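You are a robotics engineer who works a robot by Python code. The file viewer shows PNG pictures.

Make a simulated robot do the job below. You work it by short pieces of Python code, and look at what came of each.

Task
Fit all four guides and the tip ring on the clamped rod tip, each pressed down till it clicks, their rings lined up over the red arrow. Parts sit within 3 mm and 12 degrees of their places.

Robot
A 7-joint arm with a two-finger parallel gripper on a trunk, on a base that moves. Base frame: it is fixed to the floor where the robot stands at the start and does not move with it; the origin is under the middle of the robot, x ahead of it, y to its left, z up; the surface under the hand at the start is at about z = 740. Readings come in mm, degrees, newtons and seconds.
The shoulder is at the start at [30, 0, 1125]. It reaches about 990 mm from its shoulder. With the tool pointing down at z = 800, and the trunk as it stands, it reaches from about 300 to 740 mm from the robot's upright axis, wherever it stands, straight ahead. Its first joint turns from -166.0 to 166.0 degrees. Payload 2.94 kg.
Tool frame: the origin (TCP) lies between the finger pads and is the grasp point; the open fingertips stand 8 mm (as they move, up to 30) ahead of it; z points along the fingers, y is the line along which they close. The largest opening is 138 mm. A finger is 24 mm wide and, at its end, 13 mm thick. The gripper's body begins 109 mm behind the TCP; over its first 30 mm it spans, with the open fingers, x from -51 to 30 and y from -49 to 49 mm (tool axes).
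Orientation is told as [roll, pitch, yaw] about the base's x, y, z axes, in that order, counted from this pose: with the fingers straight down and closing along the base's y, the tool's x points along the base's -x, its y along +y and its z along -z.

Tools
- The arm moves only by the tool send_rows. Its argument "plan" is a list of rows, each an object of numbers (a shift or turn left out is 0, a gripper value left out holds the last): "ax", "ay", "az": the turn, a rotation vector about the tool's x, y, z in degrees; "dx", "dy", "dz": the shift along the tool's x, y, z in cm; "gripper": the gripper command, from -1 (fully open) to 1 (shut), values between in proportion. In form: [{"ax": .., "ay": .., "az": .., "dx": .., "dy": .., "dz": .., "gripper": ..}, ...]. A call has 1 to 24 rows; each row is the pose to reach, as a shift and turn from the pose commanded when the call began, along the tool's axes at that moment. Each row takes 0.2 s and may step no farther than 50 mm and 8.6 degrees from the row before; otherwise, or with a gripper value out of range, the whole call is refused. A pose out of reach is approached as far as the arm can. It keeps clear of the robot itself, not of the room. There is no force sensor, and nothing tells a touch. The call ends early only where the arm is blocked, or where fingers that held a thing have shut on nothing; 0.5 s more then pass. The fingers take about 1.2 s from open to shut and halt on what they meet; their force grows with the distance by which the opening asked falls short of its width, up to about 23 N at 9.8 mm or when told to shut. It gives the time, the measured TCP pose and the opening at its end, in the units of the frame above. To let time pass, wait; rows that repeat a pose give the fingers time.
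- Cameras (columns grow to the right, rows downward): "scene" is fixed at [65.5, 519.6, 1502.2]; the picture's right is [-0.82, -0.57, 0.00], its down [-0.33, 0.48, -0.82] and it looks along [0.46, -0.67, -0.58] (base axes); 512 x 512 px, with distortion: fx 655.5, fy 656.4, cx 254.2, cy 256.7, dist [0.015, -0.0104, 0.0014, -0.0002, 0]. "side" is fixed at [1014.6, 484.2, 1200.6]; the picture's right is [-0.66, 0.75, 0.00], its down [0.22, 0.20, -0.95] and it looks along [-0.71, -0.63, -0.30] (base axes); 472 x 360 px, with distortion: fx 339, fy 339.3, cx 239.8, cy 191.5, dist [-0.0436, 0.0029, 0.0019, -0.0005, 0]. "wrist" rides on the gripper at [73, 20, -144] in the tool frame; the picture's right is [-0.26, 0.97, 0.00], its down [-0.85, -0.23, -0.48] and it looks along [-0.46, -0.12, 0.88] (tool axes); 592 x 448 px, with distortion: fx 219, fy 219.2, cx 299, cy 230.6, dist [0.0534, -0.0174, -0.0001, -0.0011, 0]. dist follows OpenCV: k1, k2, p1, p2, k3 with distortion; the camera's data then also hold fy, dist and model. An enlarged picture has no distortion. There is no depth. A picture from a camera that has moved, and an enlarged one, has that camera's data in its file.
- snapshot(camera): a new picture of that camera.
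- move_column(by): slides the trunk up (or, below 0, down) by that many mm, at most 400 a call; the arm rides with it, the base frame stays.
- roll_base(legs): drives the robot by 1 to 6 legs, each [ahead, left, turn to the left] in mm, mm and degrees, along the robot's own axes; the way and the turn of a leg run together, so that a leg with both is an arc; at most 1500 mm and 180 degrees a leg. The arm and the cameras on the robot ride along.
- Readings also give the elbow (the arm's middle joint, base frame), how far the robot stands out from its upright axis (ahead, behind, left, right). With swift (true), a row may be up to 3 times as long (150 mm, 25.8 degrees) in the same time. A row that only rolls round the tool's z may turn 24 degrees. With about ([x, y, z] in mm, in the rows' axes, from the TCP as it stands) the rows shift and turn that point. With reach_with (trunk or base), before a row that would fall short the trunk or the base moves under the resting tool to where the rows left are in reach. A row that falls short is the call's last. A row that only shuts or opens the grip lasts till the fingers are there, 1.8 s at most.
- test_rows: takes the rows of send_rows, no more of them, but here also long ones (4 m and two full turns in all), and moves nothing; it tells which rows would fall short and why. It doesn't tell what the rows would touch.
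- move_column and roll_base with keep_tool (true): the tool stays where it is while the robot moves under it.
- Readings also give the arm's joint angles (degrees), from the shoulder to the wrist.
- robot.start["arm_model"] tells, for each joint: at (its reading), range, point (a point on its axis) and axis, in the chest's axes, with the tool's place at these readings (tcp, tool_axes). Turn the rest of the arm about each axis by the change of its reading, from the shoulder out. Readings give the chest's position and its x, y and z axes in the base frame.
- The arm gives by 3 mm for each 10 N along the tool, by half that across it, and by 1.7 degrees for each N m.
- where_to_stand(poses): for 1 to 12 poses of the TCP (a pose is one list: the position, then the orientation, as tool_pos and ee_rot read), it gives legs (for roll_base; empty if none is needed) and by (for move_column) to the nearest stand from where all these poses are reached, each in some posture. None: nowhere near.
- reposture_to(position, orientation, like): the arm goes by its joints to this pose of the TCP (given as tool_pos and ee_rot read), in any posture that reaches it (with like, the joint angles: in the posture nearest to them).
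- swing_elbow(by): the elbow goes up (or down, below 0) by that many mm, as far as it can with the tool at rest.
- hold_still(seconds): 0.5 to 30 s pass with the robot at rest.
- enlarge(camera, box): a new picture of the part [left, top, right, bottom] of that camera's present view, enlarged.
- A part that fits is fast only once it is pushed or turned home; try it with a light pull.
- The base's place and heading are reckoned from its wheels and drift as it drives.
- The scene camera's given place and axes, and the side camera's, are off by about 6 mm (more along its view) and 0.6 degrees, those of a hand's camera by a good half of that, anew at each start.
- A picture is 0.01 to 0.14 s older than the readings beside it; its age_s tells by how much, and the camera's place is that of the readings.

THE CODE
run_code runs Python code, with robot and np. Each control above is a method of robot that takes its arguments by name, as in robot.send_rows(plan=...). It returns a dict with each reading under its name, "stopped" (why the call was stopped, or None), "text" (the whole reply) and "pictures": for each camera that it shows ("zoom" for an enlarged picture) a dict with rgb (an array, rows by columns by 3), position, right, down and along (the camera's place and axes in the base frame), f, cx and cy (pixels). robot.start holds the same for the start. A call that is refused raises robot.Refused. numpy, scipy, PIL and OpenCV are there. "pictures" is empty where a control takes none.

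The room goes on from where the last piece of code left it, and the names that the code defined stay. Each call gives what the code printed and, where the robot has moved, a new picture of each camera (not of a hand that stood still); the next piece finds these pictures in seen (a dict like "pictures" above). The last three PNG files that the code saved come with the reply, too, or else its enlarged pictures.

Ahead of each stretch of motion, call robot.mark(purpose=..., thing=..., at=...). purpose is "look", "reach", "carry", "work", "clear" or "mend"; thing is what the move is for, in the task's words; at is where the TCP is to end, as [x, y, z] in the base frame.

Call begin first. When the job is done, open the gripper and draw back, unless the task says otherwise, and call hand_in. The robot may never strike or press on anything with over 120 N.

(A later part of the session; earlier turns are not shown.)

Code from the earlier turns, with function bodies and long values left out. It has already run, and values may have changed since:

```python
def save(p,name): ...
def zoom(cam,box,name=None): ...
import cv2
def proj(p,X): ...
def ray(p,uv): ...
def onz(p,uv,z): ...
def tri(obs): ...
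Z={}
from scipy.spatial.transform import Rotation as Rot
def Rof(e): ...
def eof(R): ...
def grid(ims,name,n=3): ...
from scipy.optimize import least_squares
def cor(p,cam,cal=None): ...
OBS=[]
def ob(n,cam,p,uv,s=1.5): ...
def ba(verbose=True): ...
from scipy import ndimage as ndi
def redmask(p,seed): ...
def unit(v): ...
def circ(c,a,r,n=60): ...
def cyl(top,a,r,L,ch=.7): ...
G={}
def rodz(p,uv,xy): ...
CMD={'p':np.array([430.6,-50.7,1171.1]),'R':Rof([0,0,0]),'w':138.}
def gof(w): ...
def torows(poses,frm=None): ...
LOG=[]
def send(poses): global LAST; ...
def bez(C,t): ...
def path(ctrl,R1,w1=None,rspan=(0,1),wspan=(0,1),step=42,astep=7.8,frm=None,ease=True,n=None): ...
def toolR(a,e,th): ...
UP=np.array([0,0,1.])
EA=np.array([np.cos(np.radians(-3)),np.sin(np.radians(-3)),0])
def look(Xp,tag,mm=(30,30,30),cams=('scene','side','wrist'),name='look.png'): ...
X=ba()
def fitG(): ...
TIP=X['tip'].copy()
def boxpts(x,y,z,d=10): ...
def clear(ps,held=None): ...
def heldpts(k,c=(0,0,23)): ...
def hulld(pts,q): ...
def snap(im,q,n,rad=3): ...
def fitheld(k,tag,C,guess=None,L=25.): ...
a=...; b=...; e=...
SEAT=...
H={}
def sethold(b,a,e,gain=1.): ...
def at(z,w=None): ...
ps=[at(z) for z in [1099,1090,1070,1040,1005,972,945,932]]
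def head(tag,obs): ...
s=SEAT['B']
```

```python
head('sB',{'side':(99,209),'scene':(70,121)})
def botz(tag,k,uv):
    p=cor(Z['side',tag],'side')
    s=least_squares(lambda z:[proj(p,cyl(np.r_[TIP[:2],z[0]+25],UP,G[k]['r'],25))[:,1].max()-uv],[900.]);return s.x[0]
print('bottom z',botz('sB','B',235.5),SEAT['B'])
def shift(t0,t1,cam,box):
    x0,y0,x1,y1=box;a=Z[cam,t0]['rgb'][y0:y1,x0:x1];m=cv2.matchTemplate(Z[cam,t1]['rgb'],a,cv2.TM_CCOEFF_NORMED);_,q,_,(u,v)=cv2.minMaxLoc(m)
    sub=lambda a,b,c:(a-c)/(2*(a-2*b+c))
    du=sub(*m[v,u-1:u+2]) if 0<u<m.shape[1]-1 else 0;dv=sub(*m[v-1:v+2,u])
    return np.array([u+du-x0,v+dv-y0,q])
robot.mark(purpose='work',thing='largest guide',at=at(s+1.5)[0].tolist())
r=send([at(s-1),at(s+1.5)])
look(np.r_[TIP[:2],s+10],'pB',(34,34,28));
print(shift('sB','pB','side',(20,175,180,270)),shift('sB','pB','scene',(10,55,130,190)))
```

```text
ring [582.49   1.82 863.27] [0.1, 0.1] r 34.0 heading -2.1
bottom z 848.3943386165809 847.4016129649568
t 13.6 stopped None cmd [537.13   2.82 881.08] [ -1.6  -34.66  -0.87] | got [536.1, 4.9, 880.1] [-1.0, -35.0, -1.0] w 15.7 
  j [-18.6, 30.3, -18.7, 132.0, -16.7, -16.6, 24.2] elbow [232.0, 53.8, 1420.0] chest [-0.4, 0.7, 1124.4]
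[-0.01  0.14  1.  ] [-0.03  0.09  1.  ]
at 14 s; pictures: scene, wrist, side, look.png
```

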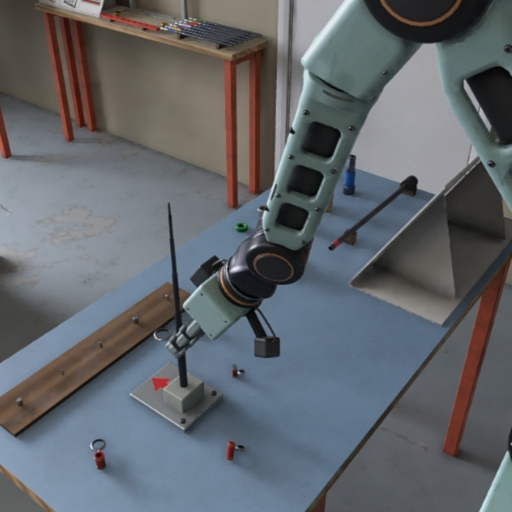

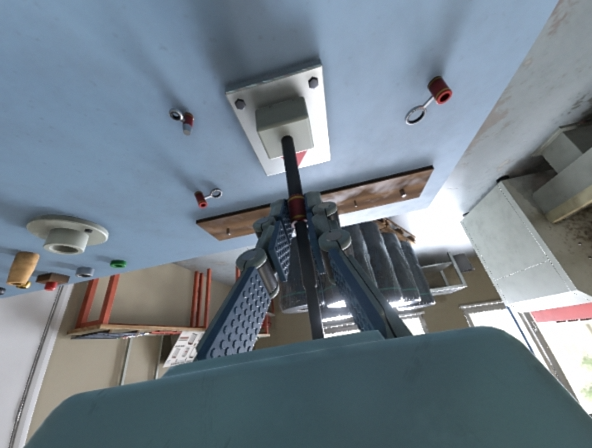

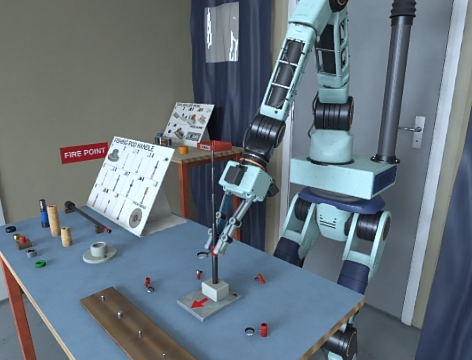

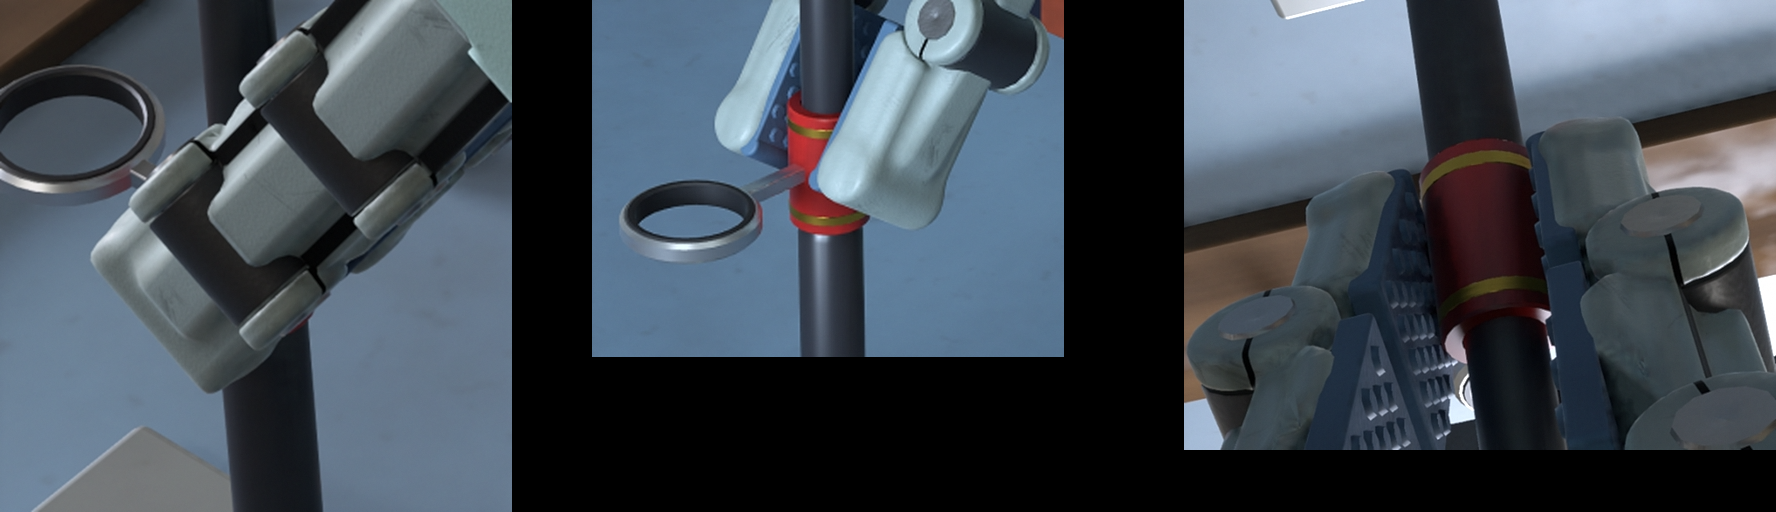

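```python
robot.mark(purpose='work',thing='largest guide',at=at(s+3)[0].tolist())
r=send([at(s+3)])
look(np.r_[TIP[:2],s+10],'pB',(34,34,28));
print(shift('sB','pB','side',(20,175,180,270)),shift('sB','pB','scene',(10,55,130,190)))
print(r['text'])
```

```text
t 14.3 stopped None cmd [537.13   2.82 882.58] [ -1.6  -34.66  -0.87] | got [537.2, 2.6, 883.3] [-1.2, -34.7, -1.0] w 15.7 
  j [-18.6, 29.8, -18.7, 131.9, -16.9, -15.9, 24.1] elbow [230.0, 55.1, 1418.4] chest [-0.6, 0.7, 1124.7]
[ -1.44 -14.02   0.99] [  1.77 -15.61   0.97]
t: 14.3
tool_pos: [537.2, 2.6, 883.3]
ee_rot: [-1.2, -34.7, -1.0]
width: 15.7
joint angles: [-18.6, 29.8, -18.7, 131.9, -16.9, -15.9, 24.1]
elbow: [230.0, 55.1, 1418.4]
joints allow a turn about the tool's z of: [290.0, -300.0]
trunk travel left (down, up): [-345.0, 109.0]
robot x, y, heading: [2.6, 1.0, -0.1]
stands out: [563.0, 283.0, 283.0, 283.0]
chest position: [-0.6, 0.7, 1124.7]
chest axes: [[1.0, 0.0, 0.0001], [0.0, 1.0, -0.0002], [-0.0001, 0.0002, 1.0]]
at 14 s; pictures: scene, wrist, side, look.png
```

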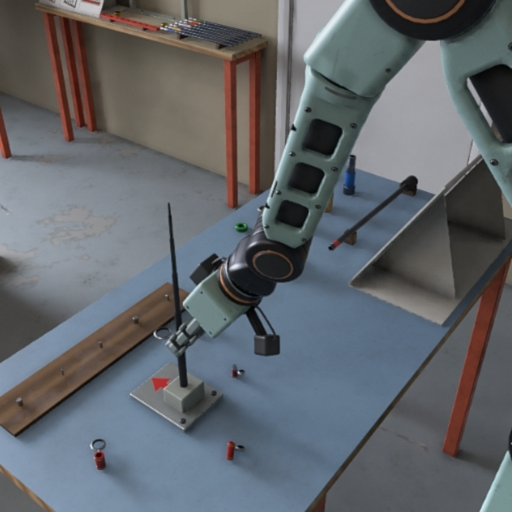

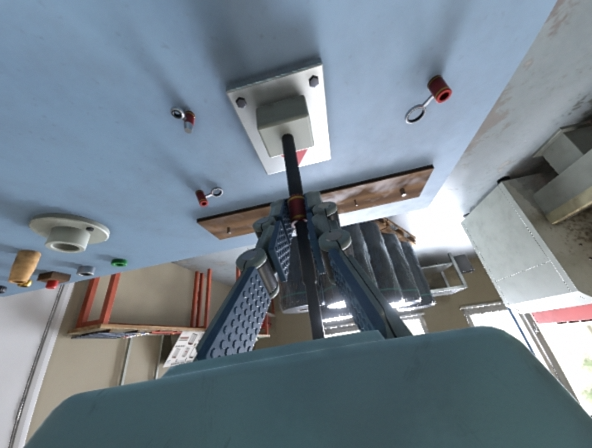

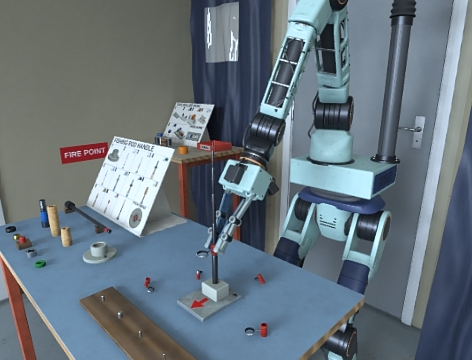

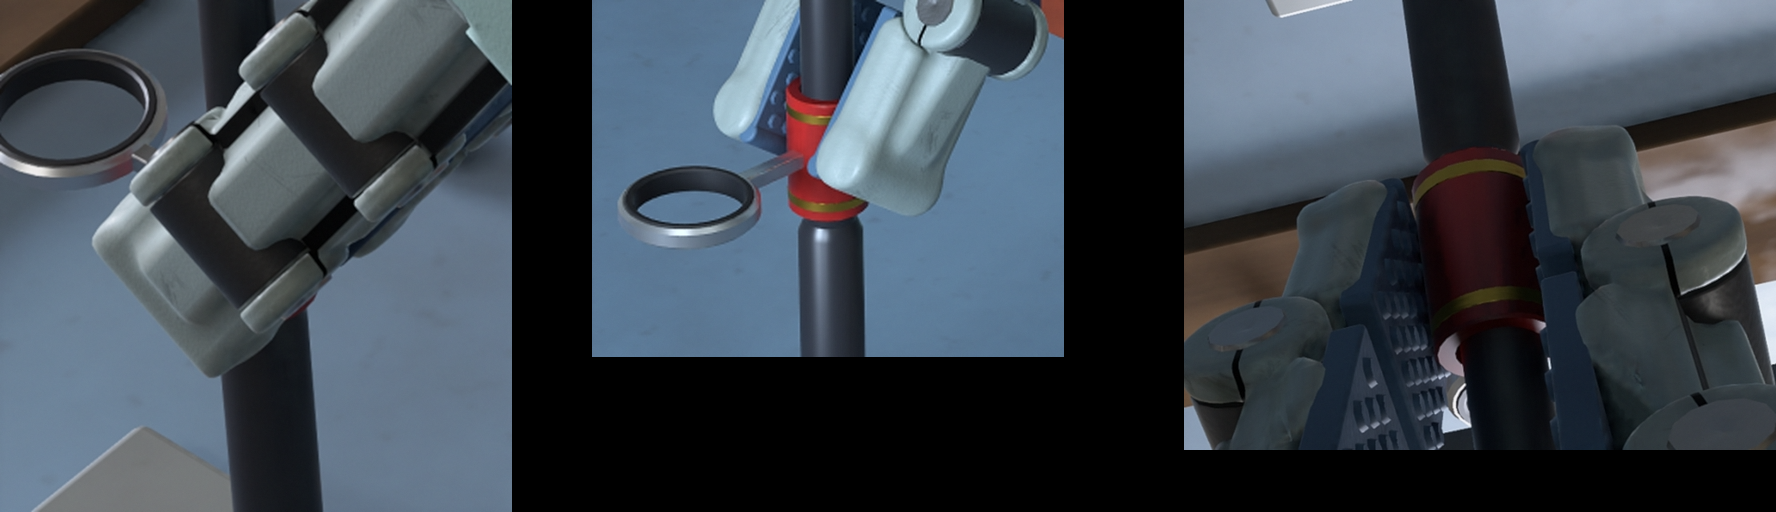

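```python
H['b']=H['b']+H['R'].T@[0,-.3,0]
robot.mark(purpose='work',thing='largest guide',at=at(s-4)[0].tolist())
r=send([at(s+z) for z in [12,20,12,4,0,-2.5,-4]])
look(np.r_[TIP[:2],s+10],'sB2',(34,34,28));
print(shift('sB','sB2','side',(20,175,180,270)),shift('sB','sB2','scene',(10,55,130,190)))
robot.mark(purpose='work',thing='largest guide',at=at(s+1.3)[0].tolist())
r=send([at(s-1),at(s+1.3)])
look(np.r_[TIP[:2],s+10],'pB',(34,34,28));
print(shift('sB','pB','side',(20,175,180,270)),shift('sB','pB','scene',(10,55,130,190)))
```

```text
t 15.9 stopped None cmd [537.13   3.12 875.58] [ -1.6  -34.66  -0.87] | got [537.0, 3.4, 880.8] [-1.3, -35.0, -0.9] w 15.7 
  j [-19.1, 30.5, -18.9, 131.8, -16.0, -16.4, 23.7] elbow [232.0, 58.1, 1415.8] chest [-0.4, -0.4, 1124.3]
[-0.17 -0.21  1.  ] [ 0.3  -0.28  1.  ]
t 16.5 stopped None cmd [537.13   3.12 880.88] [ -1.6  -34.66  -0.87] | got [537.1, 3.4, 880.9] [-1.4, -34.7, -0.9] w 15.7 
  j [-19.0, 30.3, -18.9, 131.8, -16.1, -16.0, 23.7] elbow [232.7, 57.6, 1417.1] chest [-0.2, -1.4, 1124.4]
[-0.18  0.02  1.  ] [ 0.24 -0.11  1.  ]
at 17 s; pictures: scene, wrist, side, look.png
```

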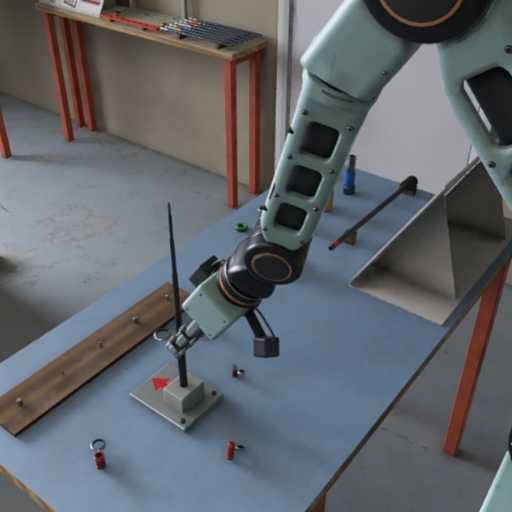

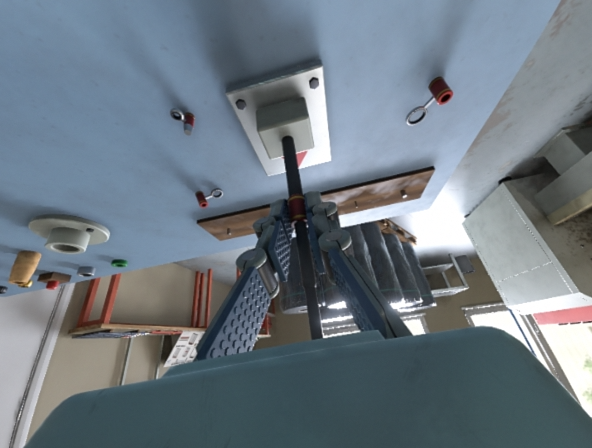

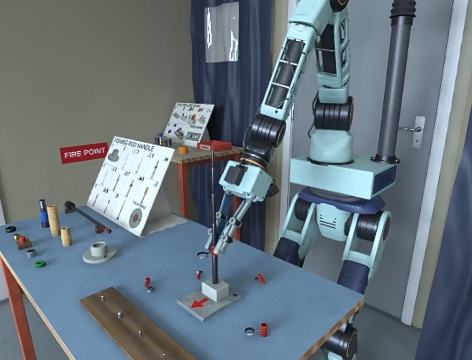

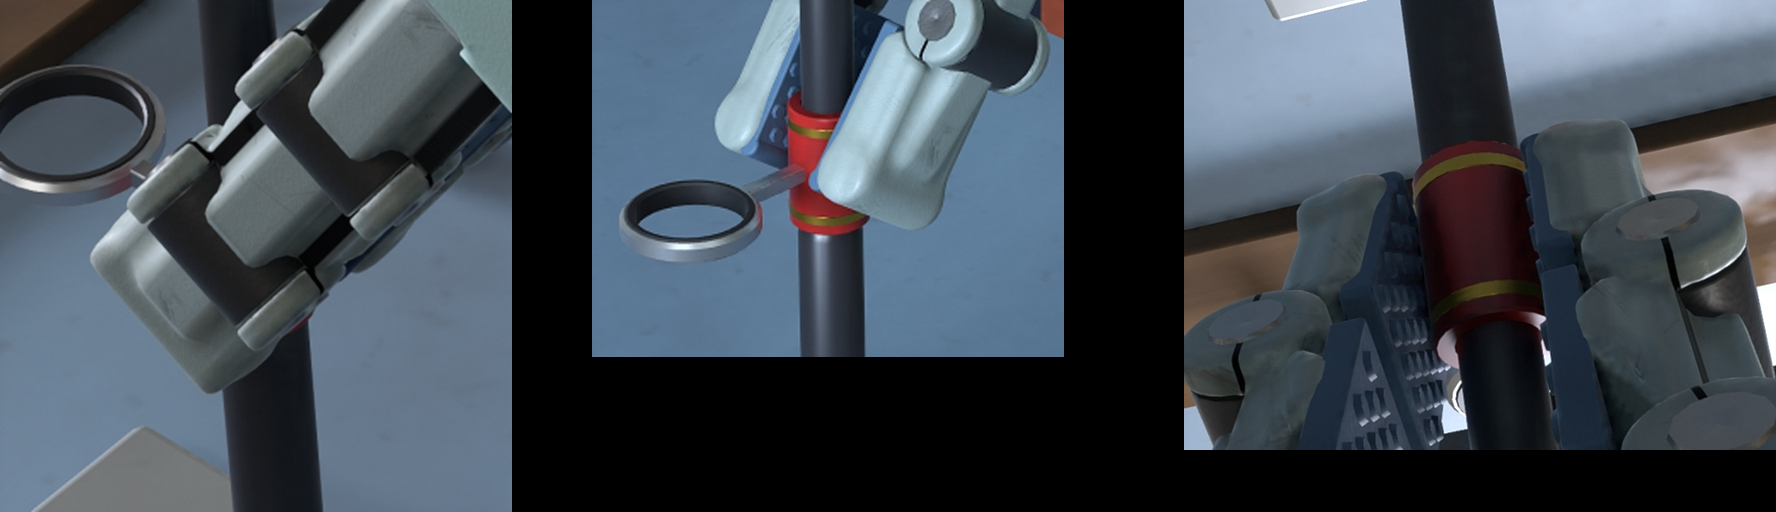

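```python
r=robot.hold_still(seconds=0.8);print(r['t'],r['tool_pos'],r['ee_rot'],r['joint angles'])
look(np.r_[TIP[:2],s+10],'pB2',(34,34,28));
print(shift('sB','pB2','side',(20,175,180,270)),shift('sB','pB2','scene',(10,55,130,190)))
```

```text
17.3 [537.1, 3.5, 880.9] [-1.5, -34.5, -0.9] [-19.0, 30.3, -18.8, 131.8, -16.1, -15.8, 23.7]
[-0.19  0.02  1.  ] [ 0.24 -0.12  1.  ]
at 17 s; pictures: scene, wrist, side, look.png
```

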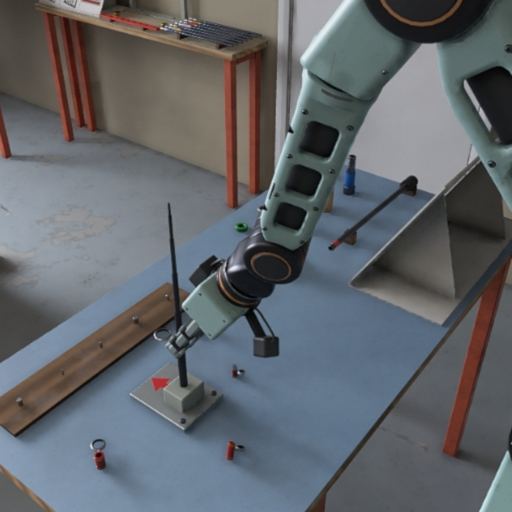

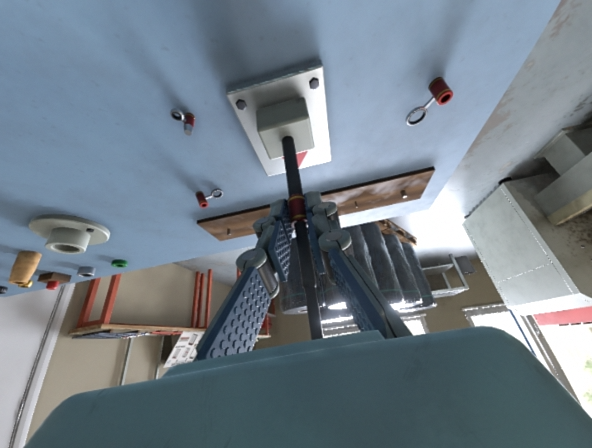

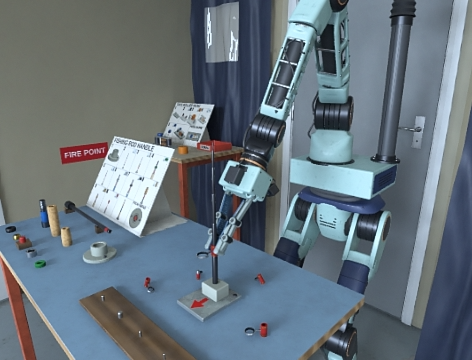

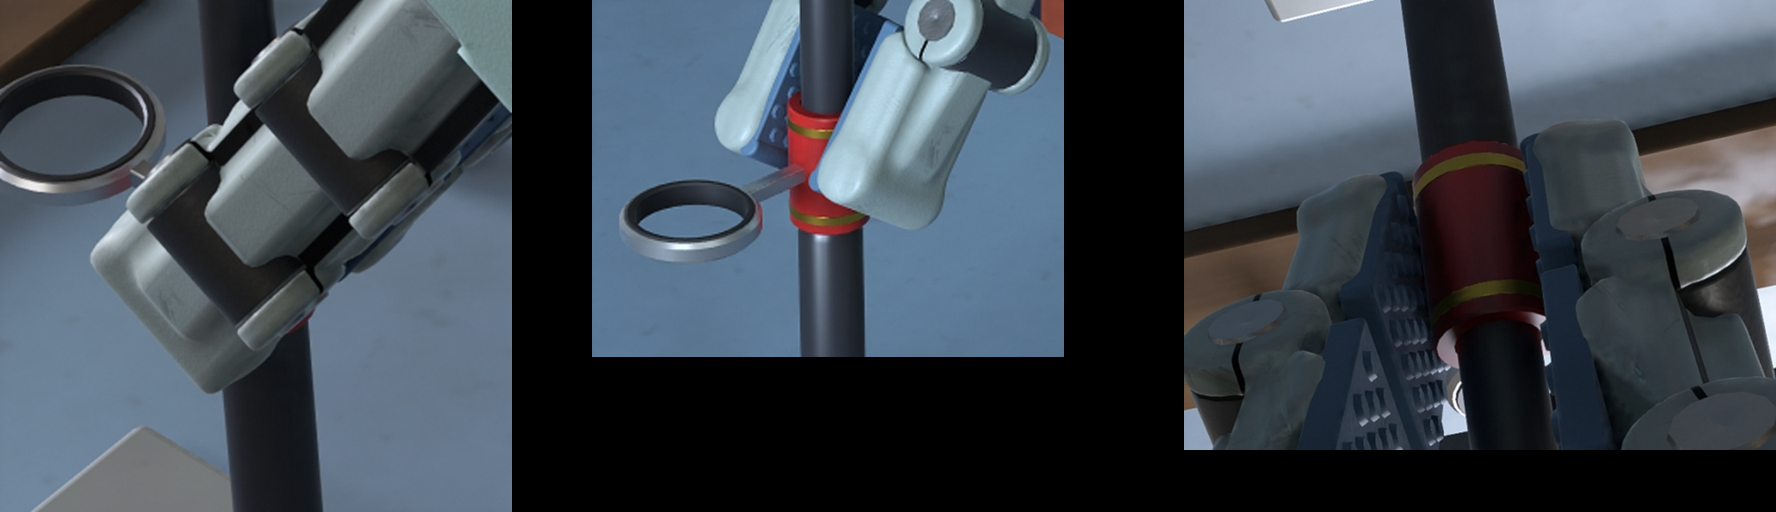

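```python
p=cor(Z['side',840],'side');a=p['rgb'].astype(float)[...,2]
for v in range(156,176):
    row=a[v];bgl,bgr=row[185:190].mean(),row[248:253].mean()
    l=190+((row[190:205]-row[203:207].mean())/(bgl-row[203:207].mean())).clip(0,1).sum();r_=248-((row[232:248]-row[230:234].mean())/(bgr-row[230:234].mean())).clip(0,1).sum()
    A_,B_=rodz(p,(l,v),TIP[:2]),rodz(p,(r_,v),TIP[:2]);print(v,round((A_[2]+B_[2])/2,1),np.linalg.norm((A_-B_)[:2]).round(2))
ims=look(np.r_[TIP[:2],s+3],'tmp',(14,14),('side','wrist'))
p=cor(Z['side','tmp'],'side');im=p['rgb'].copy()
for u,v in proj(p,cyl(np.r_[TIP[:2],848.4+25],UP,7.55,25)): cv2.circle(im,(int(round(u)),int(round(v))),0,(0,255,0))
q=cor(Z['side',840],'side');k=p['f']/q['f'];M=np.array([[k,0,p['cx']-k*q['cx']],[0,k,p['cy']-k*q['cy']]])
grid([im,cv2.warpAffine(q['rgb'],M,(472,357),flags=cv2.INTER_CUBIC),ims[1]],'look.png')
```

```text
156 850.1 9.89
157 849.8 9.87
158 849.5 9.86
159 849.2 9.93
160 848.9 10.07
161 848.6 10.22
162 848.3 10.55
163 848.0 10.87
164 847.7 11.14
165 847.4 11.4
166 847.1 11.67
167 846.8 11.95
168 846.5 12.15
169 846.2 12.32
170 845.9 12.4
171 845.6 12.41
172 845.3 12.43
173 845.0 12.42
174 844.7 12.45
175 844.4 12.46
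at 17 s; pictures: look.png
```

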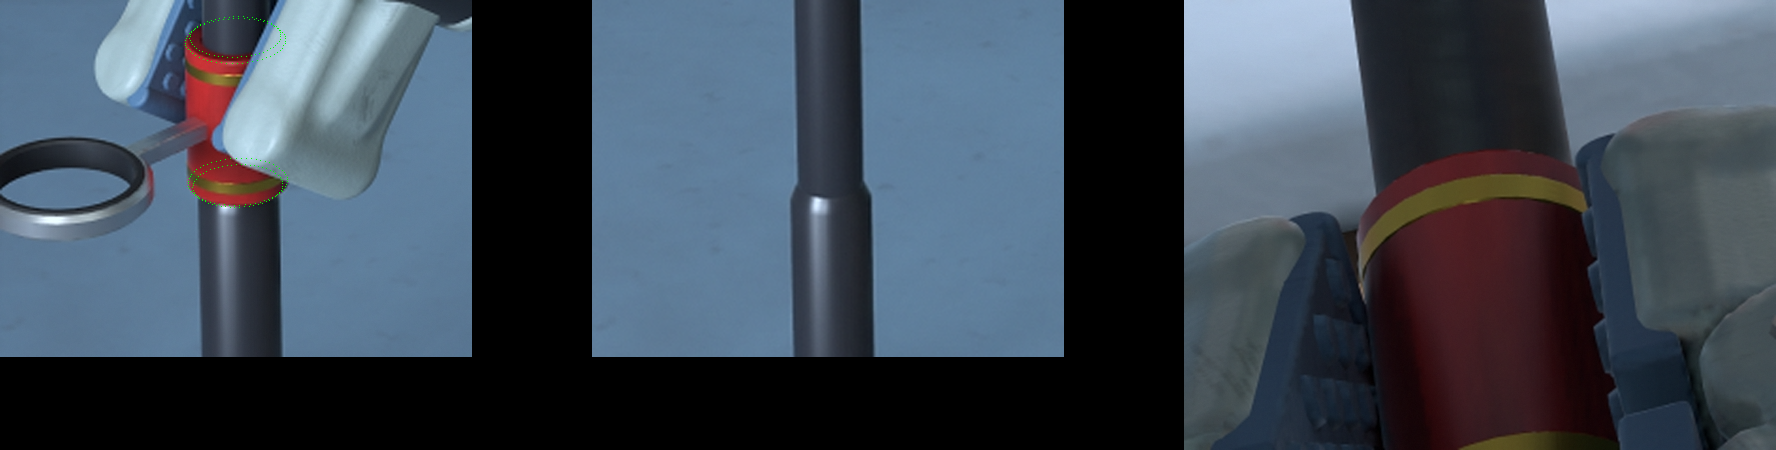

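```python
g=G['A'];R=toolR(g['a'],g['e'],35);gp=g['c']+3.2*g['a']-23*R[:,2]
p1=CMD['p']+[-42,2,14];f=dict(p=p1,R=CMD['R'],w=32)
ps0=[(CMD['p'].copy(),CMD['R'],32),(CMD['p']+[-14,.5,5],CMD['R'],32),(p1,CMD['R'],32)]
ps=path([p1+[-45,25,12],[470,170,900],gp-100*R[:,2],gp],R,None,rspan=(.1,.8),frm=f,step=38)
print(len(ps),clear(ps0+ps),np.array([p[0] for p in ps]))
print(robot.test_rows(plan=torows(ps0+ps))['text'])
robot.mark(purpose='clear',thing='largest guide',at=p1.tolist())
r=send(ps0)
look(np.r_[TIP[:2],s+10],'rB',(34,34),('scene','side'),'a.png');print(shift('sB','rB','side',(20,175,180,270)))
robot.mark(purpose='reach',thing='second guide',at=gp.tolist())
if not r['stopped']: r=send(ps)
look(g['c']+[0,0,5],'preA',(35,35,30));
```

```text
10 [0, 0, 6, 29, 42, 56, 75, 96, 115, 128, 128, 122, 119] [[483.19  17.02 897.94]
 [472.97  49.79 899.26]
 [472.69  84.19 895.92]
 [478.69 117.34 888.17]
 [490.25 147.08 874.95]
 [507.03 169.37 854.77]
 [526.71 179.27 828.36]
 [545.55 176.93 799.54]
 [556.5  170.92 780.82]
 [560.74 167.71 773.12]]
every row is in reach
t 18.8 stopped None cmd [495.13   5.12 894.88] [ -1.6  -34.66  -0.87] | got [493.6, 5.5, 896.6] [-1.3, -34.7, -0.9] w 31.7 
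  j [-23.2, 24.4, -22.3, 139.6, -13.4, -17.6, 20.9] elbow [199.6, 58.3, 1440.9] chest [-0.2, -1.4, 1124.6]
[-0.19 -0.21  0.99]
t 21.3 stopped None cmd [560.74 167.71 773.12] [ -0.13 -34.92 -38.96] | got [558.0, 167.6, 775.3] [0.0, -34.8, -39.2] w 31.7 
  j [-72.2, 73.0, -53.1, 101.6, 45.6, 21.4, 46.5] elbow [163.3, 323.7, 1212.2] chest [-0.5, -1.4, 1124.6]
at 21 s; pictures: scene, wrist, side, a.png, look.png
```

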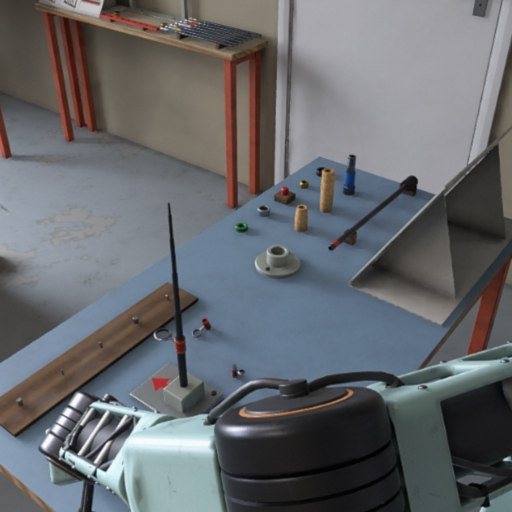

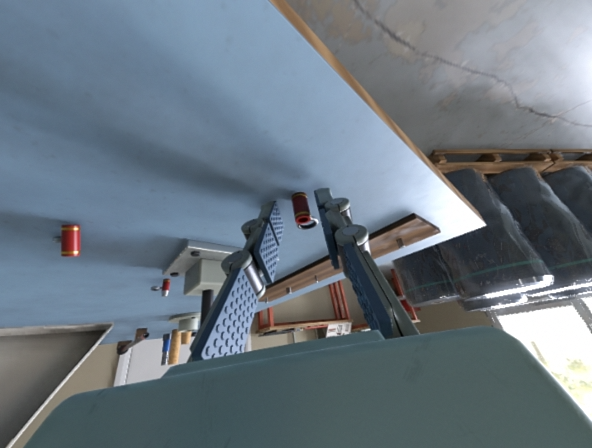

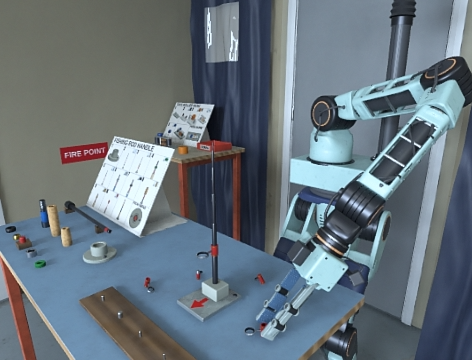

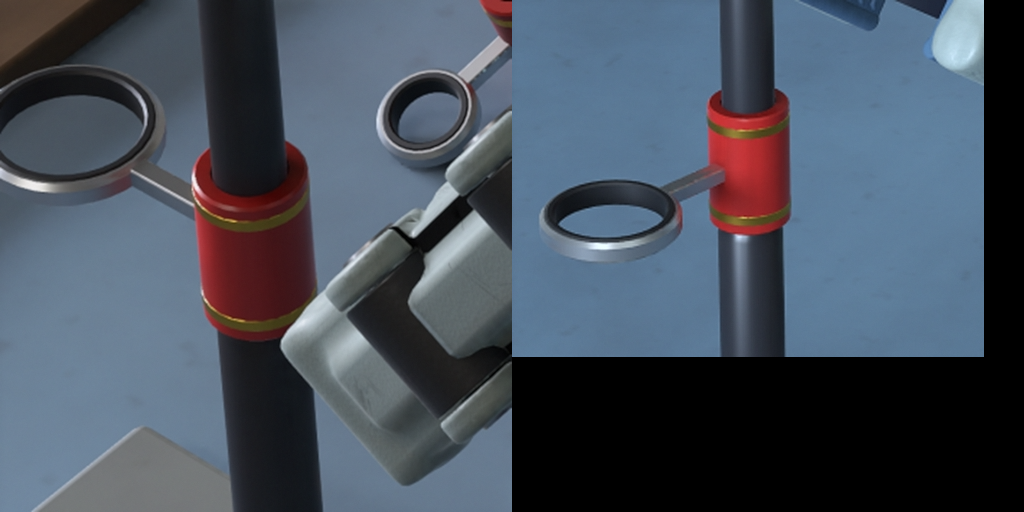

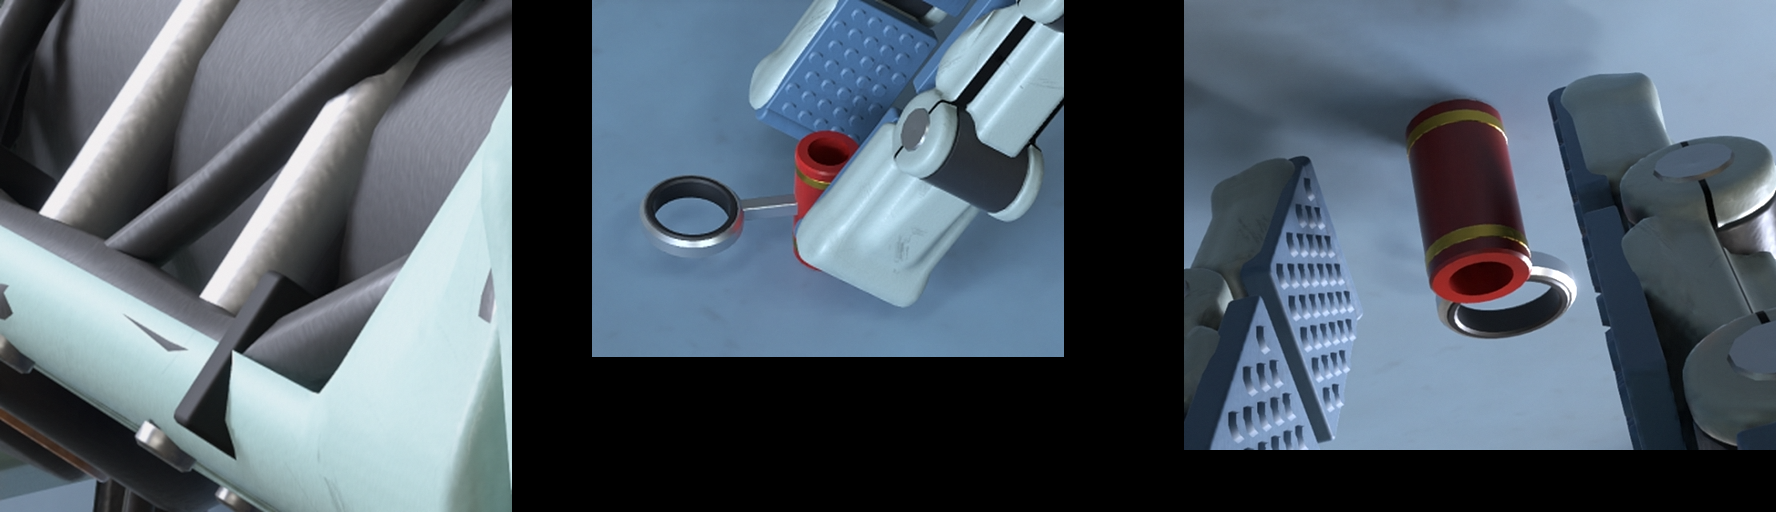

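```python
def handoff(tag,wr,fx):
    # true TCP offset from command: wr = [(world point, wrist px)], fx = [(cam, tool point, px)]
    pm=np.array(LAST['tool_pos']);Rm=Rof(LAST['ee_rot']);w=cor(Z['wrist',tag],'wrist')
    def f(p):
        r=list((p-pm)/1.5)
        for P,uv in wr: r+=list((proj(w,P-(p-pm))[0]-uv)/4)
        for cam,T,uv in fx: r+=list((proj(cor(Z[cam,tag],cam),p+Rm@T)[0]-uv)/2.5)
        return r
    s=least_squares(f,pm);print('true-cmd',s.x-CMD['p'],'tool',Rm.T@(s.x-CMD['p']),s.fun);return s.x-CMD['p']
d=handoff('preA',[(X['Atop'],(297,276)),(X['Aring'],(326,302))],[('side',np.array([-12,-17.2,30]),(165,113))])
```

```text
true-cmd [-3.46  1.2   3.03] tool [ 1.1  -1.25 -4.45] [-0.48  0.88  0.57  0.59 -0.7   0.03 -0.2   0.06  1.  ]
at 21 s; pictures: none, as the robot has not moved
```

```python
look(g['c']+[0,0,5],'preA2',(35,30),('side','wrist'))
print(shift('preA','preA2','side',(240,150,400,310)),Z['wrist','preA2']['position']-Z['wrist','preA']['position'])
for c,r_ in LOG: print(np.array(r_['tool_pos'])-c['p'],np.array(r_['ee_rot'])-eof(c['R']),r_['chest position'])
```

```text
[-0.  0.  1.] [0. 0. 0.]
[-0.39  0.06  1.33] [ 0.18 -0.19 -0.06] [1.3, 0.1, 1123.5]
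[ 0.23 -0.    1.19] [-0.12 -0.03  0.1 ] [1.4, 0.1, 1123.5]
[-0.9   0.57  0.94] [ 0.5 -0.2  0.1] [1.3, 0.1, 1123.7]
[-0.53  1.28  1.12] [ 0.3  -0.14 -0.13] [1.3, 0.1, 1123.7]
[-1.13  2.08  4.52] [ 0.6  -0.54 -0.23] [-1.1, 0.5, 1125.1]
[-1.03  2.08 -0.98] [ 0.6  -0.34 -0.13] [-0.4, 0.7, 1124.4]
[ 0.07 -0.22  0.72] [ 0.4  -0.04 -0.13] [-0.6, 0.7, 1124.7]
[-0.13  0.28  5.22] [ 0.3  -0.34 -0.03] [-0.4, -0.4, 1124.3]
[-0.03  0.28  0.02] [ 0.2  -0.04 -0.03] [-0.2, -1.4, 1124.4]
[-1.53  0.38  1.72] [ 0.3  -0.04 -0.03] [-0.2, -1.4, 1124.6]
[-2.74 -0.11  2.18] [ 0.13  0.12 -0.24] [-0.5, -1.4, 1124.6]
at 21 s; pictures: look.png
```

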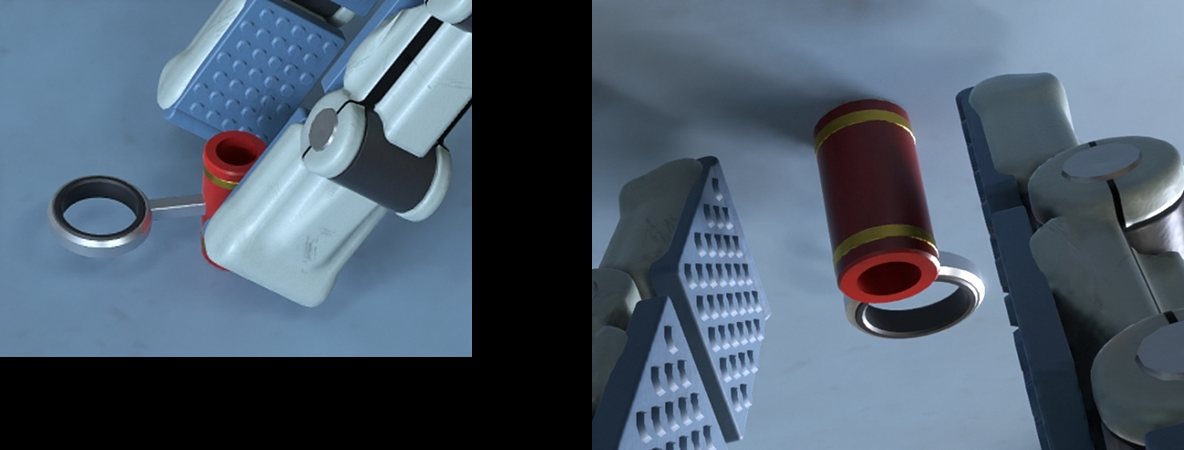

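```python
gp2=CMD['p']-d*np.array([.85,.85,.7]);R=CMD['R']
robot.mark(purpose='reach',thing='second guide',at=gp2.tolist())
r=send([(gp2,R,None),(gp2,R,0)])
look(g['c']+[0,0,5],'gA',(35,25),('side','wrist'));print(shift('preA','gA','side',(40,165,160,265)))
```

```text
t 22.1 stopped None cmd [563.68 166.69 771.  ] [ -0.13 -34.92 -38.96] | got [561.6, 165.9, 772.4] [0.1, -34.8, -39.2] w 13.5 
  j [-71.5, 73.4, -52.9, 100.9, 45.6, 21.4, 46.4] elbow [166.4, 320.9, 1208.3] chest [-0.4, -1.4, 1124.6]
[-0.04 -2.36  0.98]
at 22 s; pictures: scene, wrist, side, look.png
```

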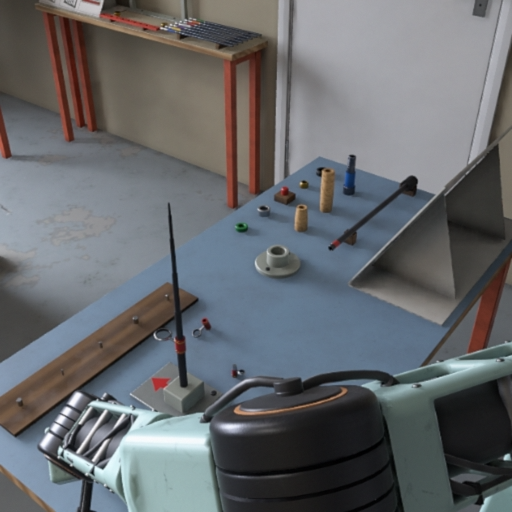

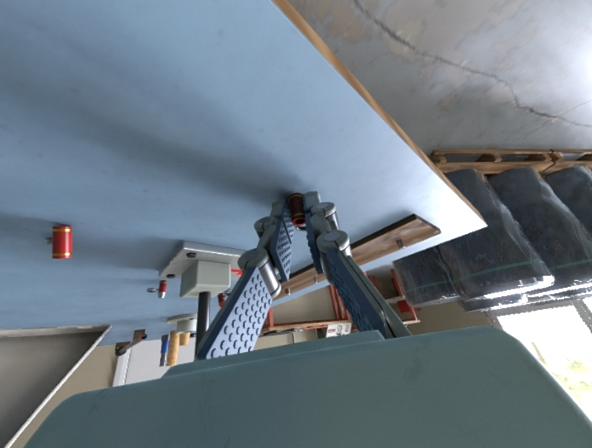

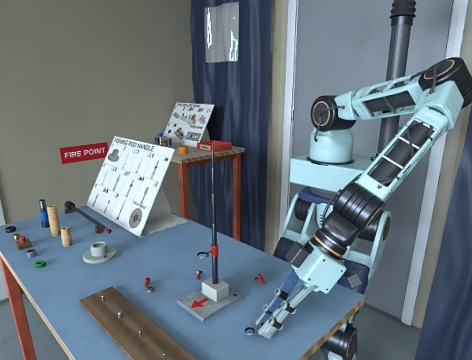

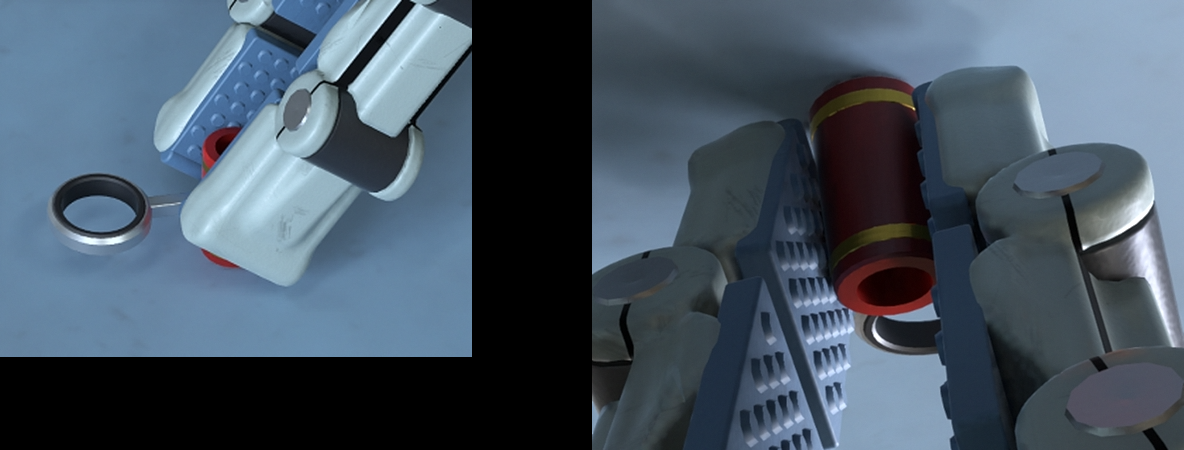

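```python
RI2=Rof([-1.2,-34.8,-1.8])
hov=TIP+[1.2,-.3,22.5]-23*RI2[:,2]
ps=path([[560,172,960],[530,175,1240],hov+[0,5,70],hov],RI2,None,rspan=(.08,.9));print(len(ps),clear(ps,heldpts('A',(1.8,0,25.6))))
robot.mark(purpose='carry',thing='second guide',at=hov.tolist())
r=send(ps)
look(TIP+[4,0,15],'hA',(32,30,25));
```

```text
15 [119, 119, 120, 119, 117, 114, 109, 101, 90, 76, 63, 54, 39, 17, 8]
t 26.4 stopped None cmd [ 536.57    3.64 1136.4 ] [ -1.2 -34.8  -1.8] | got [536.1, 3.6, 1137.1] [-1.5, -34.7, -1.6] w 13.5 
  j [-61.6, -3.4, -57.3, 118.2, -14.6, 29.8, 16.0] elbow [54.0, -15.8, 1485.2] chest [-0.3, -1.3, 1124.6]
at 26 s; pictures: scene, wrist, side, look.png
```

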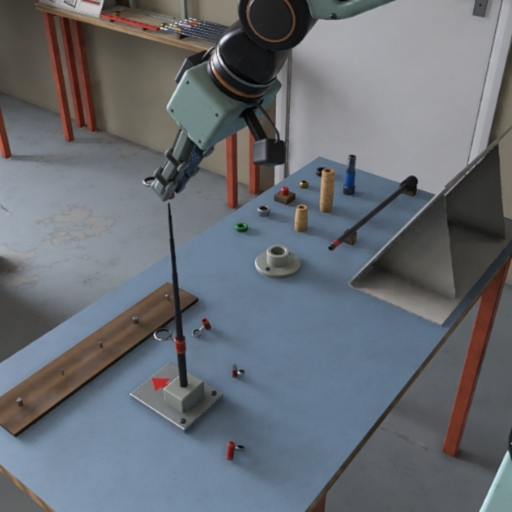

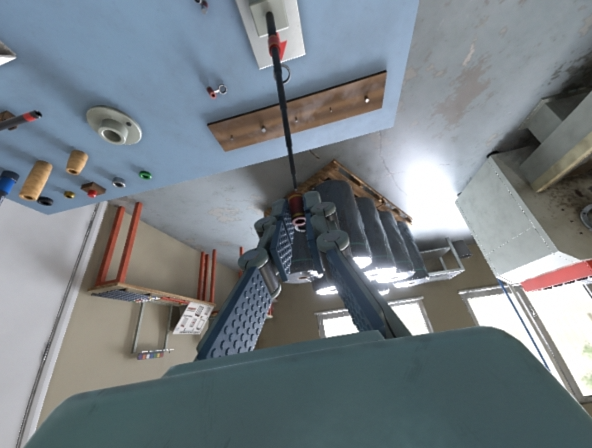

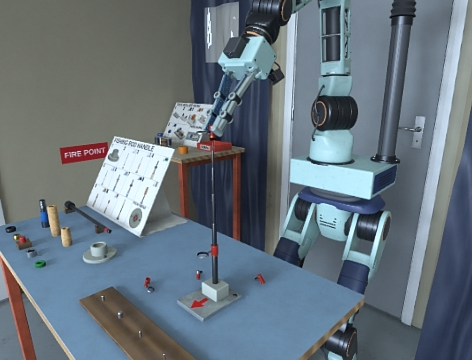

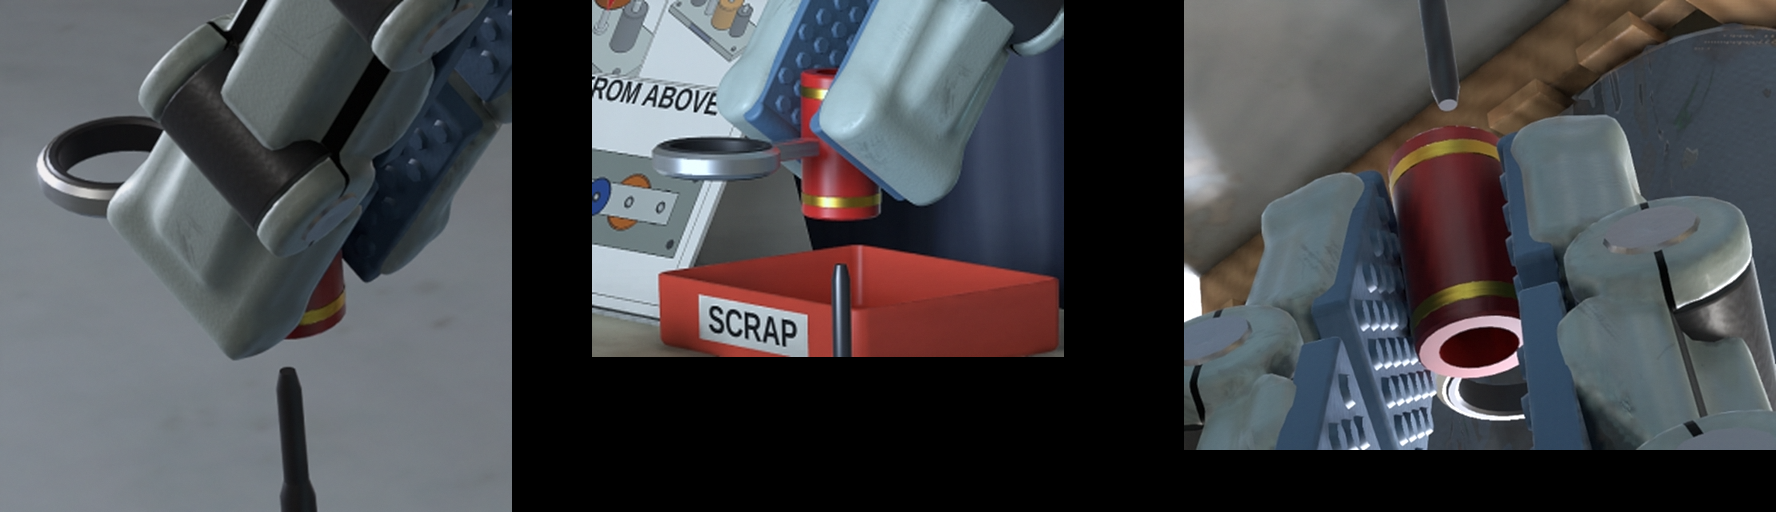

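```python
b,a,e=fitheld('A','hA',{'side':dict(tip=(249,264.5),edge=[(209,80),(209.5,120),(210.5,192),(289,195),(289,211),(250,220),(232,68.5)],ring=(124,146)),
'wrist':dict(tip=(264,104),top=(295,347),edge=[(262,125.5),(206,185),(232,340)]),
'scene':dict(tip=(288,370),edge=[(344,285),(305,338.5)])},L=24.3)
```

```text
side shift px [-1.84 -2.87]
wrist shift px [-5.05  6.72]
scene shift px [ 0.52 -0.69]
bottom-tip [-1.26 -0.89  8.12] lean deg [0.81 0.68] heading -0.5 res [ 0.2  0.8  2.3  1.5  0.5 -1.4 -0.4 -0.1  1.   0.3  1.5 -0.4 -0.3 -0.2 -0.3  0.7]
at 26 s; pictures: fit.png
```

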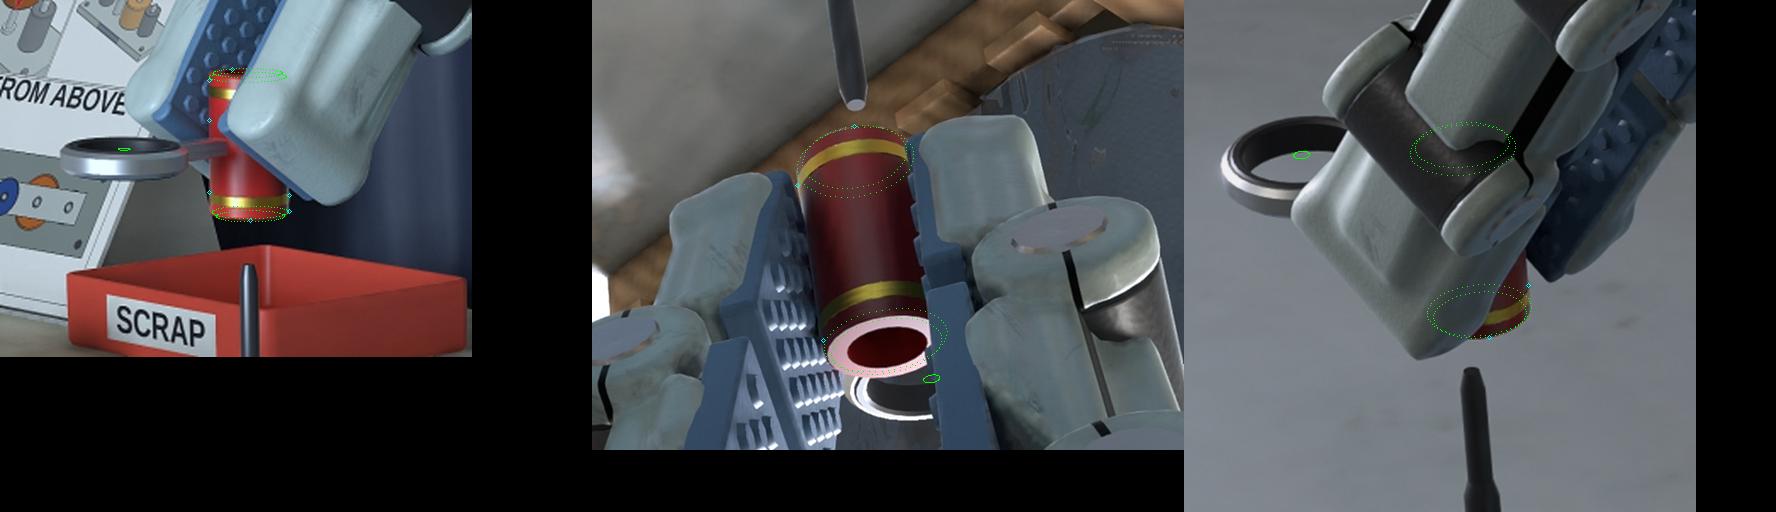

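```python
sethold(b,a,e,.7);s=SEAT['A']
robot.mark(purpose='carry',thing='second guide',at=at(s)[0].tolist())
r=send([at(z) for z in [1100,1091,1072,1045,1020,1003,996]])
look(np.r_[TIP[:2],1005]+[4,0,0],'mA',(32,30,28));
```

```text
t 28.3 stopped None cmd [ 537.54    4.6  1029.16] [ -0.6  -35.35  -3.92] | got [535.8, 5.0, 1028.7] [-0.8, -35.2, -3.7] w 13.5 
  j [-43.5, 10.1, -43.4, 128.1, 14.3, 9.6, -6.7] elbow [109.9, 43.9, 1472.4] chest [-0.4, -1.4, 1124.6]
at 28 s; pictures: scene, wrist, side, look.png
```

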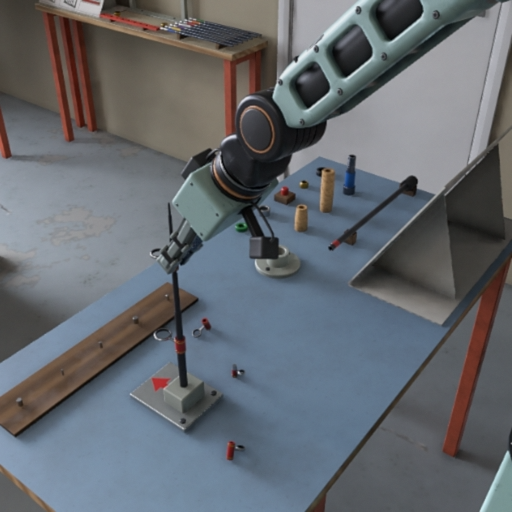

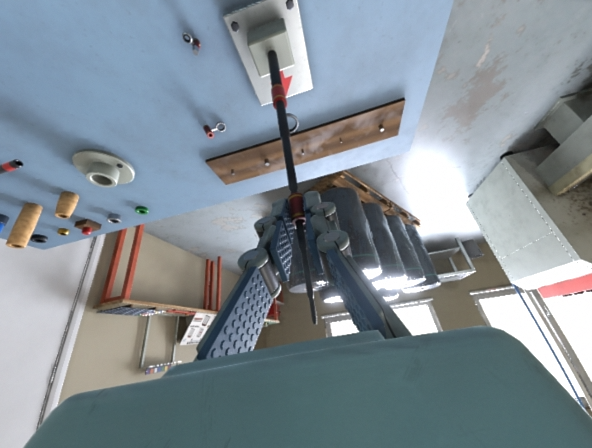

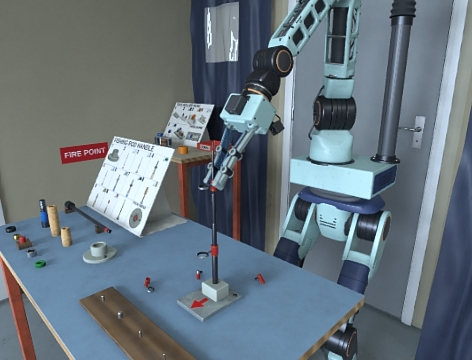

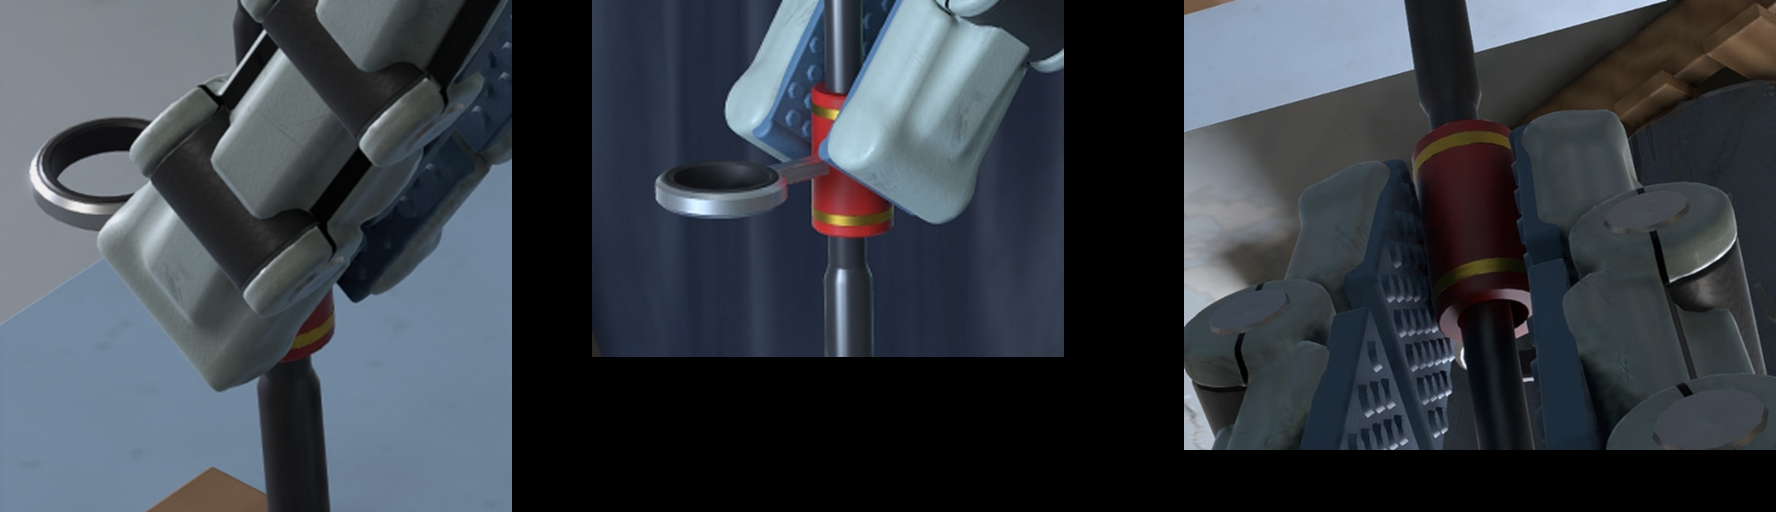

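```python
head('mA',{'side':(129,176),'scene':(98,158)});zb=botz('mA','A',237.5);print('bottom',zb)
H['b']=H['b']+H['R'].T@[-.35,.8,zb-996]
robot.mark(purpose='work',thing='second guide',at=at(s-3.2)[0].tolist())
r=send([at(z) for z in [991,984,974,958,942,s+8,s+3,s-1,s-3.2]])
C_=np.r_[TIP[:2],s+10]+[6,0,0]
look(C_,'sA',(34,34,28));
```

```text
ring [ 577.2     3.99 1010.77] [0.2, 0.2] r 28.7 heading 1.9
bottom 995.6264373884683
t 30.3 stopped None cmd [537.89   3.8  952.16] [ -0.6  -35.35  -3.92] | got [537.5, 4.4, 958.2] [-0.6, -35.8, -3.9] w 13.5 
  j [-12.5, 17.4, -10.6, 131.4, 22.7, -4.2, -15.7] elbow [168.5, 25.6, 1457.6] chest [-0.8, 0.4, 1123.9]
at 30 s; pictures: scene, wrist, side, look.png
```

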